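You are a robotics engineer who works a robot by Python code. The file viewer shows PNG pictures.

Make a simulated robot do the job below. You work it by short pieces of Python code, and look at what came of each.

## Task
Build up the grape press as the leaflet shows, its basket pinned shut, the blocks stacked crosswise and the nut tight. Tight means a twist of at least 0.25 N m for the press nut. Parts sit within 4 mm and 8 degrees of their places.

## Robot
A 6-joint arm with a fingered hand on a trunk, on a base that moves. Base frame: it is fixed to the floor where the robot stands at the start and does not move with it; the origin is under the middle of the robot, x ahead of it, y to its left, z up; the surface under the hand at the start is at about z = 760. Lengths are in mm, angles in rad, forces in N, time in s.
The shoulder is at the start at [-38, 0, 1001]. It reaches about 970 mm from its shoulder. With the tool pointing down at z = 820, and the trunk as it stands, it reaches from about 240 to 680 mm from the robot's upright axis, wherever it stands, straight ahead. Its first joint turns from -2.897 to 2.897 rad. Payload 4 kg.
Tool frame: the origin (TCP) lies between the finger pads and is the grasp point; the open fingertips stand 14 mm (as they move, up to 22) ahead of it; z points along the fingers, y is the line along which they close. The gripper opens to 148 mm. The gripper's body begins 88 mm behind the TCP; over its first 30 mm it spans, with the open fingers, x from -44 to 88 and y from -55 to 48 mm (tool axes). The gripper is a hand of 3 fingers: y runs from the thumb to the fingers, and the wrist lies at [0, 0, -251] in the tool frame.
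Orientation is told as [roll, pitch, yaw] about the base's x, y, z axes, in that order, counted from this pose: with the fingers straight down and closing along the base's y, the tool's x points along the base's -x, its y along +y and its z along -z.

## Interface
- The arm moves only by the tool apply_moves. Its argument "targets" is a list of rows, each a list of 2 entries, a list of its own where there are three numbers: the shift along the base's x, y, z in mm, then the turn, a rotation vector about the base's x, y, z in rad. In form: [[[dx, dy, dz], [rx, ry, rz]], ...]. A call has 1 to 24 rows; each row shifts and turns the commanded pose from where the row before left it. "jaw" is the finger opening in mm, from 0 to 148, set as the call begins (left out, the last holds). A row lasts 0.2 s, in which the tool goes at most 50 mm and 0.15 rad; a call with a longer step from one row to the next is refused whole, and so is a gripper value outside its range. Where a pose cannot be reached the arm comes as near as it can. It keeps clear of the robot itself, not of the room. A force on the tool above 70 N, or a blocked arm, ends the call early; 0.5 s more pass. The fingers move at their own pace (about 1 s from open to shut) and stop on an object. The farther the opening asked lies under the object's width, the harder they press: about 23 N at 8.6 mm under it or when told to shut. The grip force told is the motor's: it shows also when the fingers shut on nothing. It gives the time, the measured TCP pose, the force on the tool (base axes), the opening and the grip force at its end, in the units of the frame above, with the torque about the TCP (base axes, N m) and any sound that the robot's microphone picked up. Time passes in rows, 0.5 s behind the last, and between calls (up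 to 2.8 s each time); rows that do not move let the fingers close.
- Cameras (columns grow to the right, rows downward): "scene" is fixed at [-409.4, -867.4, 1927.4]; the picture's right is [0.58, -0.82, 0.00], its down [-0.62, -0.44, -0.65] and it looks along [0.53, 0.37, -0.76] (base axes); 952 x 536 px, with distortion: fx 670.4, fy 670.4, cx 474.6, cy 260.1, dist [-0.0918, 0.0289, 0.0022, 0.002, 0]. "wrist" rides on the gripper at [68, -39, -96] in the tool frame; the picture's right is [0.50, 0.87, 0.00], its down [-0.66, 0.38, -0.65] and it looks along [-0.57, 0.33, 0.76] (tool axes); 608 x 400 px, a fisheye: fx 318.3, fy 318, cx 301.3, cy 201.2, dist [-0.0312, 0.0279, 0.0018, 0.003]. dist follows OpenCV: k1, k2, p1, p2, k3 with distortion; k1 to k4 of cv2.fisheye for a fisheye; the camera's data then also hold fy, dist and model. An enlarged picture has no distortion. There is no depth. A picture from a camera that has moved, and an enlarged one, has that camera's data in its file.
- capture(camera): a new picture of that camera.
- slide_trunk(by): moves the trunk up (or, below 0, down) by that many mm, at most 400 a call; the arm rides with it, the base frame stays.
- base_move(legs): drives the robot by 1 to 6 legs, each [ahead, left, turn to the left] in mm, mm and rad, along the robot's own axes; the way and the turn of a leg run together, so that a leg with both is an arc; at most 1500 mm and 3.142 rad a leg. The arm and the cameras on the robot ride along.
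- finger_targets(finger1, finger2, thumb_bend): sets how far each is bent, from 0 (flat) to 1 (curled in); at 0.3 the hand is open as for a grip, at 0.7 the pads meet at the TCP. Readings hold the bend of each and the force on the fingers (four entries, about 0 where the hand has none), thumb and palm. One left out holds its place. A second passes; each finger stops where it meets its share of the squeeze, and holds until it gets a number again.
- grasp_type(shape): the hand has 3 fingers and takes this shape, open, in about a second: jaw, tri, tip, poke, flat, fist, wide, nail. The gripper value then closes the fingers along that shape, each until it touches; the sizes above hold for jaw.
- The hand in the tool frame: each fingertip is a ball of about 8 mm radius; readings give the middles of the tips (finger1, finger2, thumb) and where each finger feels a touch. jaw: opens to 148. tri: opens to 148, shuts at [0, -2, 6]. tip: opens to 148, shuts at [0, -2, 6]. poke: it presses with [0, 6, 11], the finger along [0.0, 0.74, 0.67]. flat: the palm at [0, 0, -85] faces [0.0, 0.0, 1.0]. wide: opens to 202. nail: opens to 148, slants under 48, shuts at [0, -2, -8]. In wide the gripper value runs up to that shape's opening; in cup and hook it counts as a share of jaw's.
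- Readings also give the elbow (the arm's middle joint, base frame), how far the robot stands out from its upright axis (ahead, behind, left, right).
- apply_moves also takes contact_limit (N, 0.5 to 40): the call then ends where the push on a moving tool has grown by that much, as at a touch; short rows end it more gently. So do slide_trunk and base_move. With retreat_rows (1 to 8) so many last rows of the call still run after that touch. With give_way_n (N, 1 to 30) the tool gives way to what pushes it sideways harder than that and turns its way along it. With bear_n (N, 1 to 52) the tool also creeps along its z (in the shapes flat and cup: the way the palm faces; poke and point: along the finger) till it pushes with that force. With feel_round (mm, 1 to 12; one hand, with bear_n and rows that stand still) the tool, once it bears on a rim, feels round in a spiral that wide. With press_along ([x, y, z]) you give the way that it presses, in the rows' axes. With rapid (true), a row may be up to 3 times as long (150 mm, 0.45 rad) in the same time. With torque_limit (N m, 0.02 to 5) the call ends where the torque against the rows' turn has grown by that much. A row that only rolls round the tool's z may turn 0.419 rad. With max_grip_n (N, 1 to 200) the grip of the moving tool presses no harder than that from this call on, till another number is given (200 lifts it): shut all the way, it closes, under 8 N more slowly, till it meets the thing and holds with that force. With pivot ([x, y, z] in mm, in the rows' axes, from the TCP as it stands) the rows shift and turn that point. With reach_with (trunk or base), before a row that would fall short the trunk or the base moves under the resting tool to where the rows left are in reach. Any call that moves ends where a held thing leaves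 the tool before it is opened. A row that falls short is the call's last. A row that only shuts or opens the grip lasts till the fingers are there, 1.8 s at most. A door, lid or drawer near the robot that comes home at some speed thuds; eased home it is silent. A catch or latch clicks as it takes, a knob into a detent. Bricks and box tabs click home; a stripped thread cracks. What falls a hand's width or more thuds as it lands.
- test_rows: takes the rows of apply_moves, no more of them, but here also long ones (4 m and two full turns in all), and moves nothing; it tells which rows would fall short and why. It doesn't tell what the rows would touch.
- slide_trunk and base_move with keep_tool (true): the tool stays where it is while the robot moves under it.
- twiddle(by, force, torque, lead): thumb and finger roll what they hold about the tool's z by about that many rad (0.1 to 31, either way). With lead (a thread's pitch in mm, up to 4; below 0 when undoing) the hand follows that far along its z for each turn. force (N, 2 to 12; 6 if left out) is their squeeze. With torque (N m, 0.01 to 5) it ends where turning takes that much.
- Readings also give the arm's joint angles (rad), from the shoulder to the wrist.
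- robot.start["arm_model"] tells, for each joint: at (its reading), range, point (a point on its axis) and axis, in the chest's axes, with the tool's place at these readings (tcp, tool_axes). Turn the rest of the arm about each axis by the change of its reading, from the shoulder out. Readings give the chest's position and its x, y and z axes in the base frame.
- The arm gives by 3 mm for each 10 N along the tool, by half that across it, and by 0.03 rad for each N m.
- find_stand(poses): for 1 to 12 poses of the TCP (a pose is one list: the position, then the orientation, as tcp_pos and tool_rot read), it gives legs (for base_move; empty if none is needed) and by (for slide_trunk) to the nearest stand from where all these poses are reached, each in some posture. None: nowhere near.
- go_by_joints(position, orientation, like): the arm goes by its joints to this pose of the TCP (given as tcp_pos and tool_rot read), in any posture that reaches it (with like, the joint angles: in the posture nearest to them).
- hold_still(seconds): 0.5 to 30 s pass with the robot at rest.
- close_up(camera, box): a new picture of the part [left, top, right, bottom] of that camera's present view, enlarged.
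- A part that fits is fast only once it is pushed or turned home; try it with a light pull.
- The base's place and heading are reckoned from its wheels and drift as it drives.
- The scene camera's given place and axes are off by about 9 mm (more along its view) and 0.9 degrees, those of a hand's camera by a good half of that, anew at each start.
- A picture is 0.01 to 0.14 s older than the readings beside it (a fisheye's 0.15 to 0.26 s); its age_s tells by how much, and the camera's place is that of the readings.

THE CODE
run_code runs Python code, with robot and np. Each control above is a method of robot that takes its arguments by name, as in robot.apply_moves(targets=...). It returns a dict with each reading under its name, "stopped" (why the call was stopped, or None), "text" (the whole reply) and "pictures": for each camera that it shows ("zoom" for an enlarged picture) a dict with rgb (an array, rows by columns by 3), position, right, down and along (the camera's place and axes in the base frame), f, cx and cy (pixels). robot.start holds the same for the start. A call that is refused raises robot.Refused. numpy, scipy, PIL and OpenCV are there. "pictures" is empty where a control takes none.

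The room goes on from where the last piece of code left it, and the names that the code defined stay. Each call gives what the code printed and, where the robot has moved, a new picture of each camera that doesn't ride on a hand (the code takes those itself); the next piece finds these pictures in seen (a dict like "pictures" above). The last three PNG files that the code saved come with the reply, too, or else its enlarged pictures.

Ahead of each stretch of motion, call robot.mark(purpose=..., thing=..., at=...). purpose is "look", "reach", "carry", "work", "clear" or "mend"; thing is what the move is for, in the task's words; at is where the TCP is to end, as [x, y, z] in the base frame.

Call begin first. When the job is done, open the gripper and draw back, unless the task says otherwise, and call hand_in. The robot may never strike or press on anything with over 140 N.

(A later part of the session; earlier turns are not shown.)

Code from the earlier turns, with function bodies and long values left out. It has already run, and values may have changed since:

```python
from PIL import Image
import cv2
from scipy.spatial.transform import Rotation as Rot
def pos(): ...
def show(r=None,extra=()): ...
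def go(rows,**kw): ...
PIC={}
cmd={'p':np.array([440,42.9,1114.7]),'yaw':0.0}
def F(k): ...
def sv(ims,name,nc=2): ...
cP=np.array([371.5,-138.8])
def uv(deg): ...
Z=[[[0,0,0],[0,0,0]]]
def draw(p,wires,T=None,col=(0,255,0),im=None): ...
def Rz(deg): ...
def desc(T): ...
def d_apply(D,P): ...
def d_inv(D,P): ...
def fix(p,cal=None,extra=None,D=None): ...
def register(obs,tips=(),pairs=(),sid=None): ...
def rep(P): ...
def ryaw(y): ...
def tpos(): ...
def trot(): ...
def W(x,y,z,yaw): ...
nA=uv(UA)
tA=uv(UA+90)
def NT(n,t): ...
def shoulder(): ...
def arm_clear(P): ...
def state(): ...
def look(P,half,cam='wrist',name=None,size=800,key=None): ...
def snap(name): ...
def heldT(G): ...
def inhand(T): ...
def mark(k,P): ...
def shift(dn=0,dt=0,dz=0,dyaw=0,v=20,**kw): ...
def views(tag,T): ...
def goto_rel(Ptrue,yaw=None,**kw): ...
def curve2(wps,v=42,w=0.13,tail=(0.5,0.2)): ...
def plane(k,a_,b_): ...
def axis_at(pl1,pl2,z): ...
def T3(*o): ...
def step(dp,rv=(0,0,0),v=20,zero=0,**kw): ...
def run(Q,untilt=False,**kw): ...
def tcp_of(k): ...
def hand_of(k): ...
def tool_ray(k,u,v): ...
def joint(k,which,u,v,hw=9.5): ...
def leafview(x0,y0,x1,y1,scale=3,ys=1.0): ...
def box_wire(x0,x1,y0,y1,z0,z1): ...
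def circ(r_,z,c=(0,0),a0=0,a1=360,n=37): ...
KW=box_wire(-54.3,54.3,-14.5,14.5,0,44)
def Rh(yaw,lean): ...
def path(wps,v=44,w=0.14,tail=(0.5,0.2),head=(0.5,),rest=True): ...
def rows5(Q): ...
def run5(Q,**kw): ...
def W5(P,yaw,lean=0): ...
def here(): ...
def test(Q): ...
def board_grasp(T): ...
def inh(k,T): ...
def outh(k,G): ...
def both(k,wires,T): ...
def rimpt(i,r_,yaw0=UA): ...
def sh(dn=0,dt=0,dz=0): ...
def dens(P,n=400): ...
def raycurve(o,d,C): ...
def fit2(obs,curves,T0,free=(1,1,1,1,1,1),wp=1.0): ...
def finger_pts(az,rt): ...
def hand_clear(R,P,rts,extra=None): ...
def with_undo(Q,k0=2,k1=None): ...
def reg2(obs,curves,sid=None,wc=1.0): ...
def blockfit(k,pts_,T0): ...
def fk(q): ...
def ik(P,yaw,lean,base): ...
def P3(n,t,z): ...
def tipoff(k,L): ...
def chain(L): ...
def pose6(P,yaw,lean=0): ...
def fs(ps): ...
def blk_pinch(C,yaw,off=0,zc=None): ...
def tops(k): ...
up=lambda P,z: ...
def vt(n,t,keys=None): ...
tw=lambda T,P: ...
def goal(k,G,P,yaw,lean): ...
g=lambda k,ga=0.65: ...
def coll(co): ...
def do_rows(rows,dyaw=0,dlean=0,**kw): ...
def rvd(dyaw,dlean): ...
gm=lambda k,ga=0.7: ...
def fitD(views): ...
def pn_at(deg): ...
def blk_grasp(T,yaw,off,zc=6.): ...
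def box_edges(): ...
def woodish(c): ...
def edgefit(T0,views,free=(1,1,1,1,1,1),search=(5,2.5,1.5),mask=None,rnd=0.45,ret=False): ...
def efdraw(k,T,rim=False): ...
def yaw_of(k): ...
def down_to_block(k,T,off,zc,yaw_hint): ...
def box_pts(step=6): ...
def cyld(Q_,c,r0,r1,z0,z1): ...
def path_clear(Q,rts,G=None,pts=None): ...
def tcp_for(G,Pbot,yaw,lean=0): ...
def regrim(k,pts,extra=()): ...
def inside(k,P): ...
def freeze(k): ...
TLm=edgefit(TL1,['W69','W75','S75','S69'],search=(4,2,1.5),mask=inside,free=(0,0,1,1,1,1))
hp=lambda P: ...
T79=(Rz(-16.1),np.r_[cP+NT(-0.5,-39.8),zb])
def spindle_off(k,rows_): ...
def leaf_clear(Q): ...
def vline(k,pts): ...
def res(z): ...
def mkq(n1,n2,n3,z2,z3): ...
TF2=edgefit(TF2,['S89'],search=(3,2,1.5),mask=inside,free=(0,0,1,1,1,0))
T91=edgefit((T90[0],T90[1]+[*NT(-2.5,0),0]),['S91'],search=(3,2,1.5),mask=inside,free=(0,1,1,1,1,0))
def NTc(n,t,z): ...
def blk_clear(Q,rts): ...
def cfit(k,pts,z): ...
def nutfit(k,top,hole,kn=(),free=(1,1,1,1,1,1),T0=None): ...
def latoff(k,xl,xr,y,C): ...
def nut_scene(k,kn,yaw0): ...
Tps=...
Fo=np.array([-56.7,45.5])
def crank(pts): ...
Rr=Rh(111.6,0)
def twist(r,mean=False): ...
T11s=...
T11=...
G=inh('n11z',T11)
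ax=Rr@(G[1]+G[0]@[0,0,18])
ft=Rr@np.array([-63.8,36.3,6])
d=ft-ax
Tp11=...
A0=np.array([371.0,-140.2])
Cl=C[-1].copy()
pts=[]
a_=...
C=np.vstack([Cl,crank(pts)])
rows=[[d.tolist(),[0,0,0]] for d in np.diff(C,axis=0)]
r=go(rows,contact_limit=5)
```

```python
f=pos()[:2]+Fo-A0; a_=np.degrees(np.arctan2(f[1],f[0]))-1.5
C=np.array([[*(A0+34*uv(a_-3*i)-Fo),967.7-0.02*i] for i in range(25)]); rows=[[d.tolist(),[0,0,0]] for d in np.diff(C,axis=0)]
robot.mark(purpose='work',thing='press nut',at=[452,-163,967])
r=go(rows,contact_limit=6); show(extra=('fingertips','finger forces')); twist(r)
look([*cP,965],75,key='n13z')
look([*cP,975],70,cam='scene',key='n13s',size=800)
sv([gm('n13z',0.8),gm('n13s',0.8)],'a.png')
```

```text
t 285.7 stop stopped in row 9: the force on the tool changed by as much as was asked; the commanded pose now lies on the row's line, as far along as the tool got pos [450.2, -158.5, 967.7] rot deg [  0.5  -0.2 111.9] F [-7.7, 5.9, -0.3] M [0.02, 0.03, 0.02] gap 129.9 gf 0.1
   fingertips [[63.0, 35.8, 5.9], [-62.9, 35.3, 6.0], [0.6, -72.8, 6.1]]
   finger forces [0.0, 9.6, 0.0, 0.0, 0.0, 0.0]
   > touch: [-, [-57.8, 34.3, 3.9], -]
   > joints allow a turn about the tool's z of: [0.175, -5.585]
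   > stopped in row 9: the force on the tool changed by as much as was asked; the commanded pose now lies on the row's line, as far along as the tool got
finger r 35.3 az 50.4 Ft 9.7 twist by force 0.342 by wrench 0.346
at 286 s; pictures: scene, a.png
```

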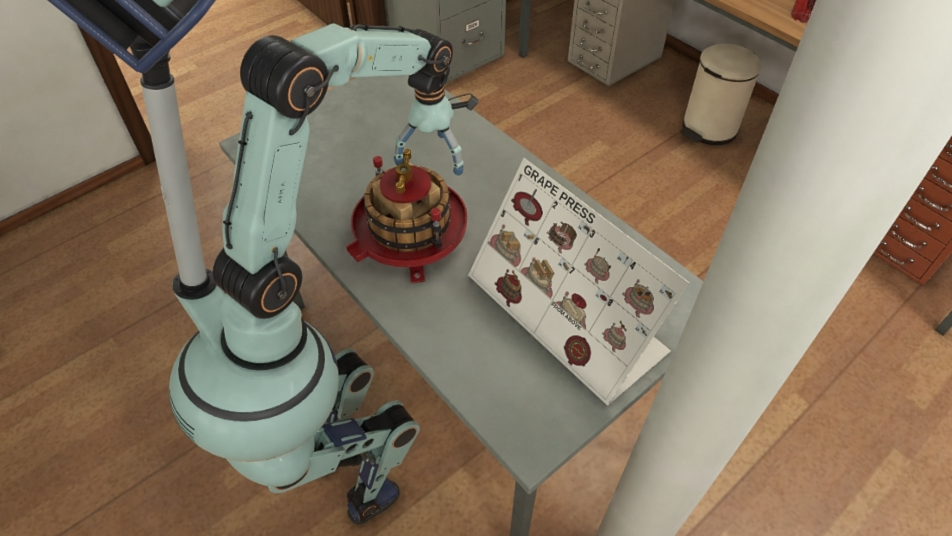

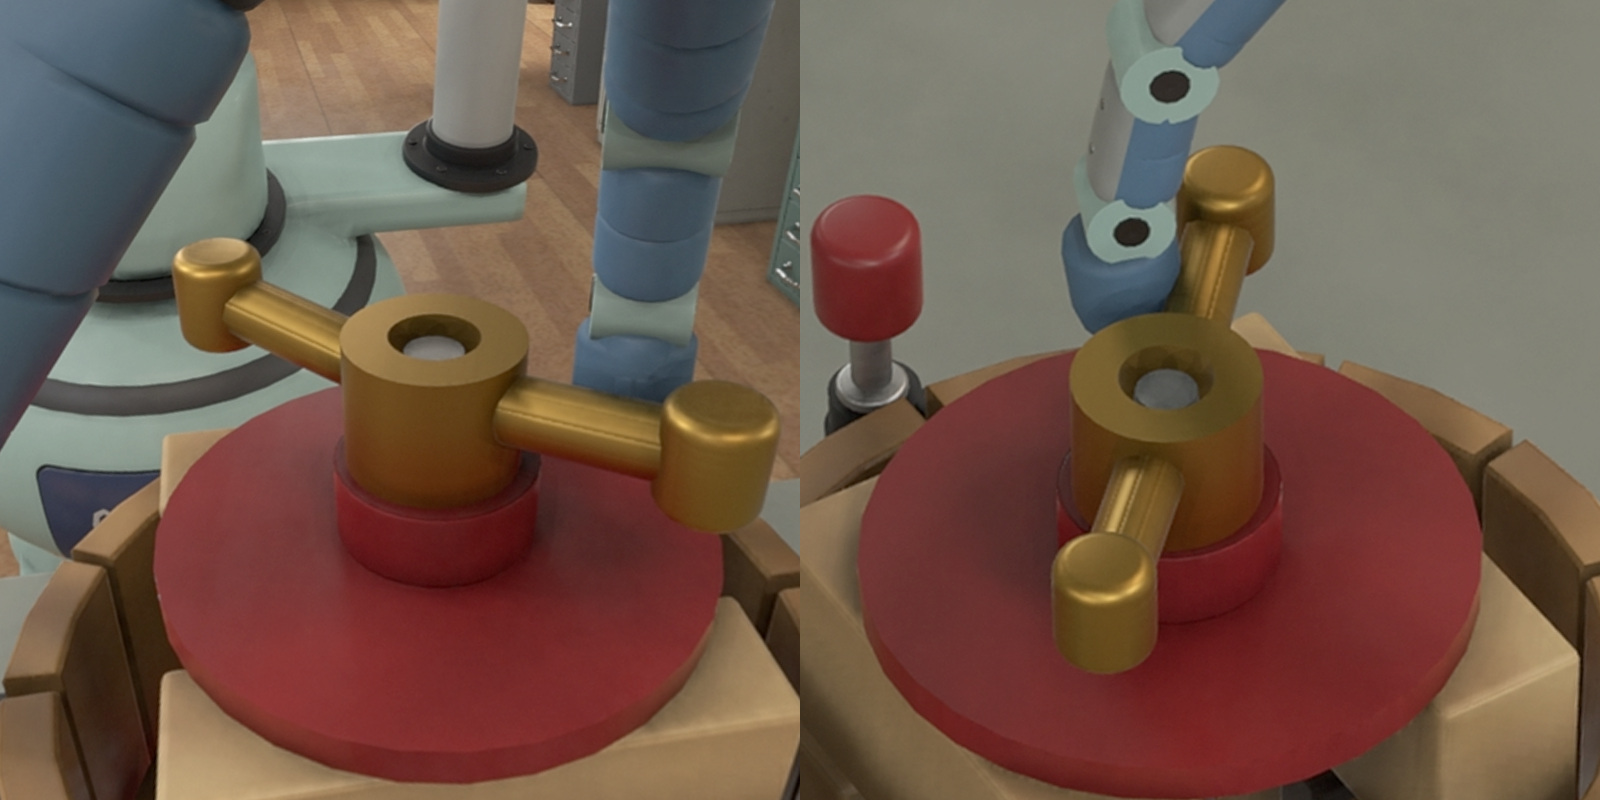

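```python
f=pos()[:2]+Fo-A0; a_=np.degrees(np.arctan2(f[1],f[0]))-2
C=np.array([[*(A0+34*uv(a_-2.2*i)-Fo),967.7] for i in range(6)]); rows=[[d.tolist(),[0,0,0]] for d in np.diff(C,axis=0)]+Z*3
r=go(rows,contact_limit=7); show(extra=('fingertips','finger forces')); twist(r); twist(r,True)
look([*cP,965],75,key='n14z')
look([*cP,975],70,cam='scene',key='n14s',size=800)
sv([gm('n14z',0.8),gm('n14s',0.8)],'a.png')
```

```text
t 287.8 stop None pos [453.6, -160.1, 968.1] rot deg [  0.5  -0.2 111.6] F [-9.6, 10.6, -1.9] M [-0.05, -0.08, -0.14] gap 130.7 gf 0.0
   fingertips [[63.0, 35.8, 5.9], [-65.1, 37.4, 4.7], [0.6, -72.8, 6.1]]
   finger forces [0.0, 13.7, 0.0, 0.0, 0.0, 0.0]
   > mean force: [-10.11, 9.66, -1.95]
   > touch: [-, [-60.2, 36.8, 3.3], -]
   > joints allow a turn about the tool's z of: [0.175, -5.585]
finger r 36.4 az 44.7 Ft 14.3 twist by force 0.520 by wrench 0.545
finger r 36.4 az 44.7 Ft 14.0 twist by force 0.509 by wrench 0.545
at 288 s; pictures: scene, a.png
```

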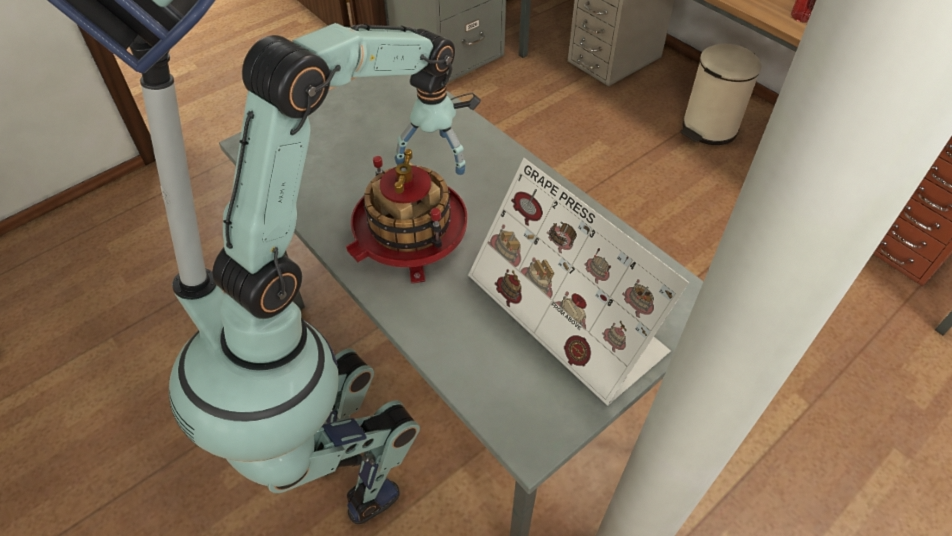

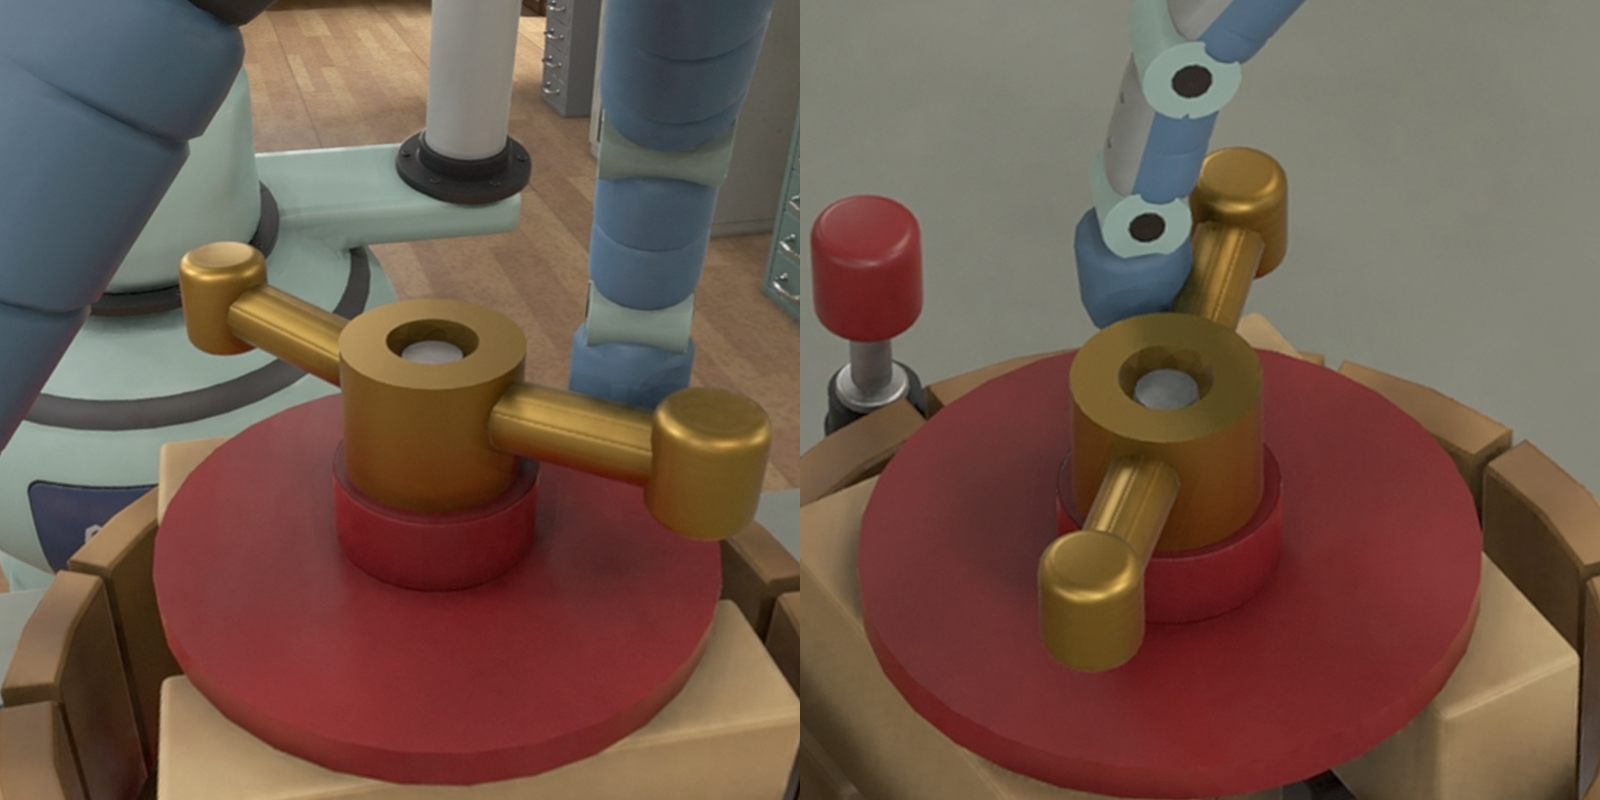

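```python
cmd['p']=pos().copy(); cmd['yaw']=111.6; cmd['lean']=0
p=cmd['p'].copy(); u=uv(122)
Q=path([[*(p[:2]+11*u),p[2]+2,111.6,0],[*(p[:2]+22*u),p[2]+45,111.6,0],[p[0]-25,p[1]+70,1065,113,0],[395,10,1085,125,0]],v=40,head=(0.25,0.5),tail=(0.6,0.3))
print(Q.round(0)); test(Q); leaf_clear(Q)
```

```text
[[ 454. -160.  968.  112.    0.]
 [ 449. -153.  969.  112.    0.]
 [ 445. -146.  985.  112.    0.]
 [ 441. -139. 1019.  112.    0.]
 [ 435. -117. 1047.  112.    0.]
 [ 428.  -87. 1066.  113.    0.]
 [ 417.  -54. 1077.  116.    0.]
 [ 406.  -21. 1083.  120.    0.]
 [ 399.   -0. 1085.  123.    0.]
 [ 395.   10. 1085.  125.    0.]
 [ 395.   10. 1085.  125.    0.]]
every row is in reach
leaflet 97
at 288 s; pictures: scene
```

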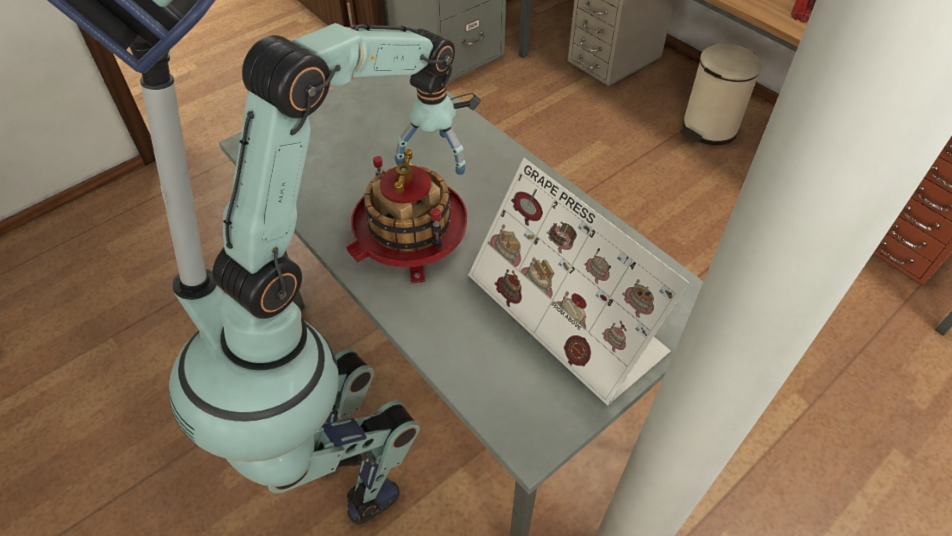

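```python
robot.mark(purpose='clear',thing='press nut',at=[395,10,1085])
r=run5(Q,jaw=148); show(extra=('fingertips','finger forces'))
look([*cP,975],70,cam='scene',key='n15s',size=800)
look([*cP,880],165,cam='scene',key='fin',size=900)
snap('finw')
sv([gm('n14s',0.8),gm('n15s',0.8)],'a.png'); Image.fromarray(gm('fin',0.8)).save('b.png')
Image.fromarray(cv2.resize(gm('finw'),None,fx=2,fy=2,interpolation=cv2.INTER_CUBIC)).save('c.png')
```

```text
t 290.0 stop None pos [398.9, 4.8, 1085.0] rot deg [  0.5  -0.2 125. ] F [0.4, 0.8, -0.6] M [0.0, 0.0, 0.01] gap 147.7 gf 0.0
   fingertips [[71.0, 41.3, 6.1], [-70.6, 40.9, 6.0], [0.8, -82.3, 6.1]]
   finger forces [0.1, 0.0, 0.0, 0.0, 0.0, 0.1]
   > joints allow a turn about the tool's z of: [0.0, -5.934]
at 290 s; pictures: scene, a.png, b.png, c.png
```

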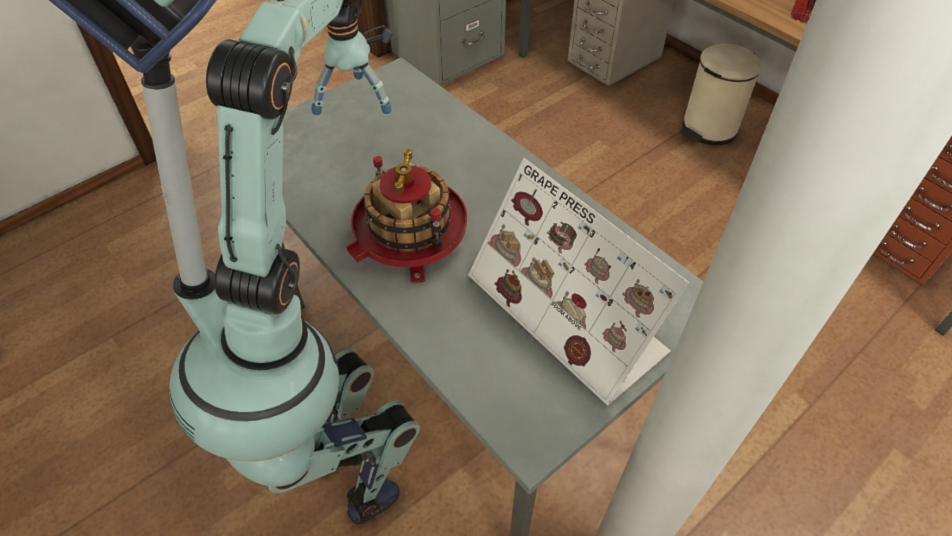

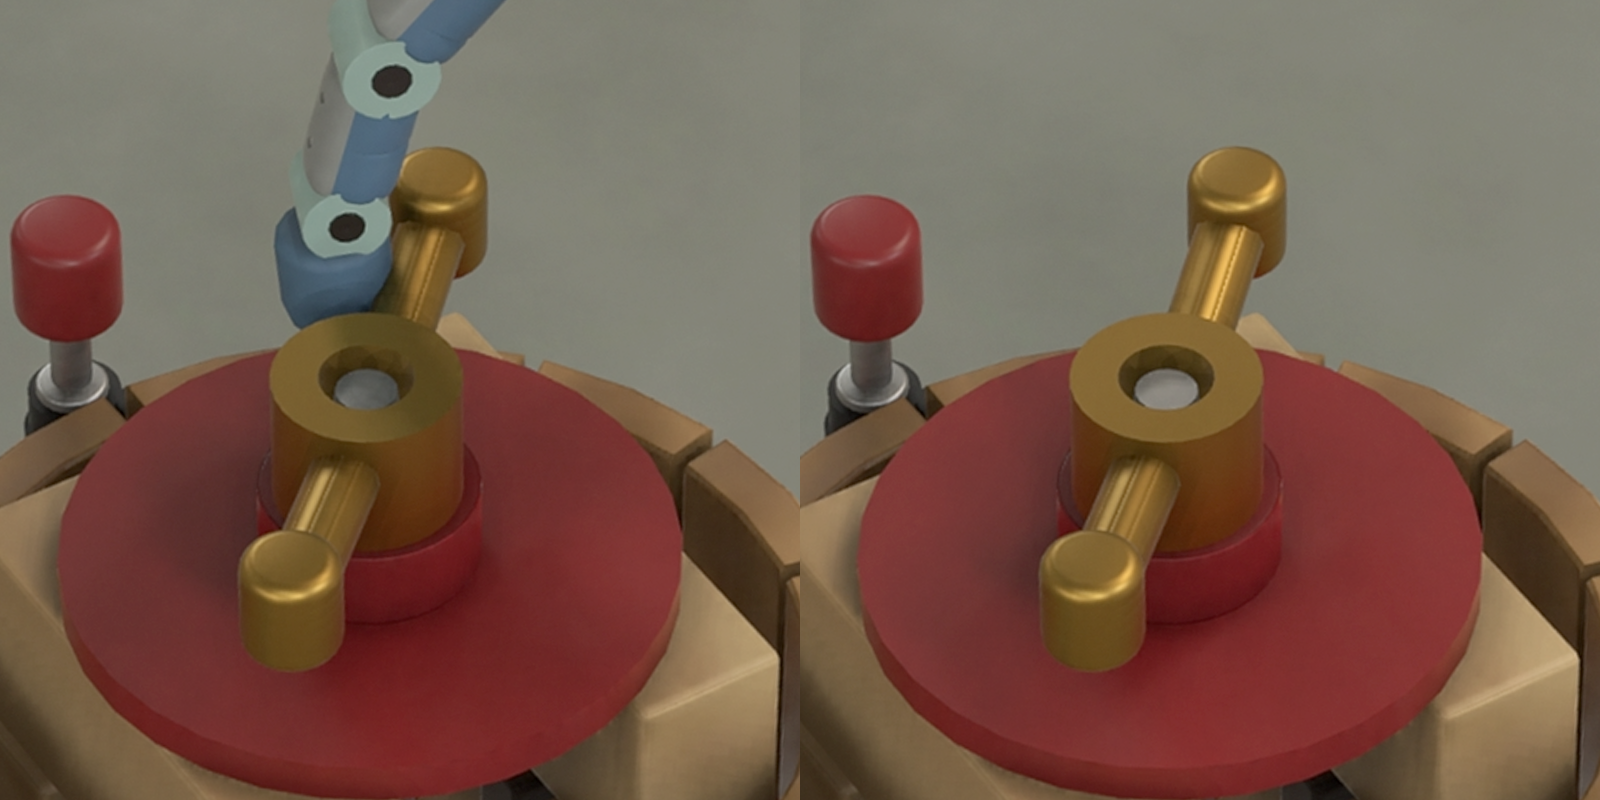

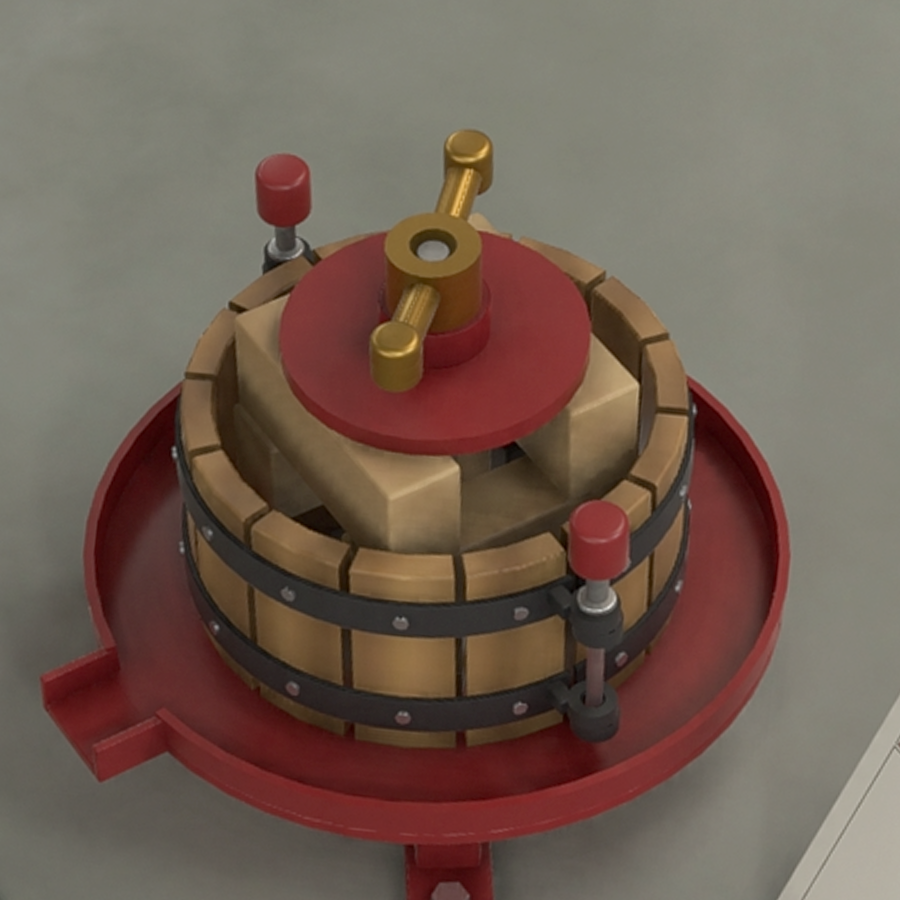

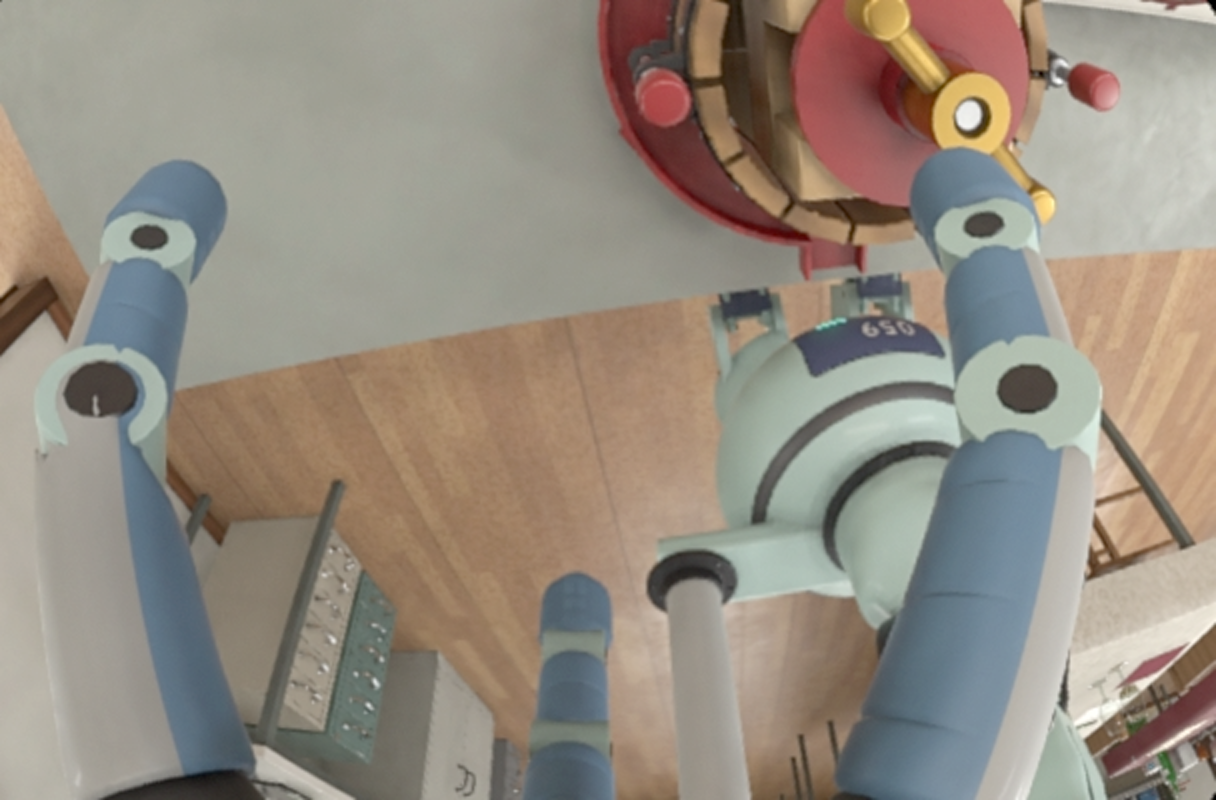

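```python
im=gm('fin',0.8)
for T_ in (TF2,T91): im=draw(PIC['fin'],KW,T_,im=im)
for T_ in (TLm,T79): im=draw(PIC['fin'],KW,T_,(0,200,255),im=im)
for nm,T_ in (('L',TLm),('R',T79),('far',TF2),('near',T91)):
    c=T_[1]+T_[0]@[0,0,22]; print(nm,'n %.1f t %.1f'%((c[:2]-cP)@nA,(c[:2]-cP)@tA),Rot.from_matrix(T_[0]).as_euler('ZYX',degrees=True).round(1))
Image.fromarray(cv2.resize(im[120:720,150:750],None,fx=1.7,fy=1.7,interpolation=cv2.INTER_CUBIC)).save('a.png')
```

```text
L n 0.1 t 38.6 [-16.2   0.    0. ]
R n -0.5 t -39.8 [-16.1   0.    0. ]
far n 38.7 t 0.7 [74.3  0.   0. ]
near n -37.8 t -0.2 [-105.9    0.2   -1.5]
at 290 s; pictures: a.png
```

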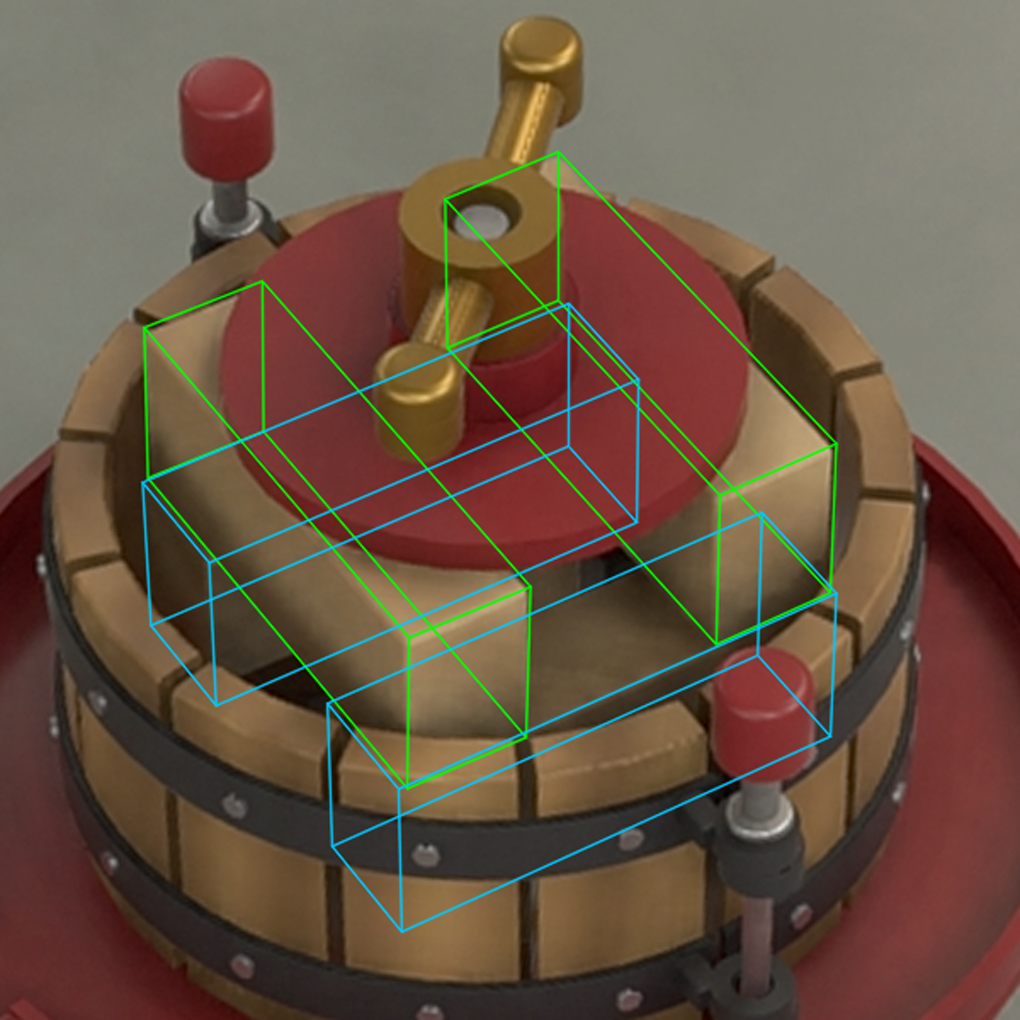

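Request:
hand_in()

```text
Handed in.
```

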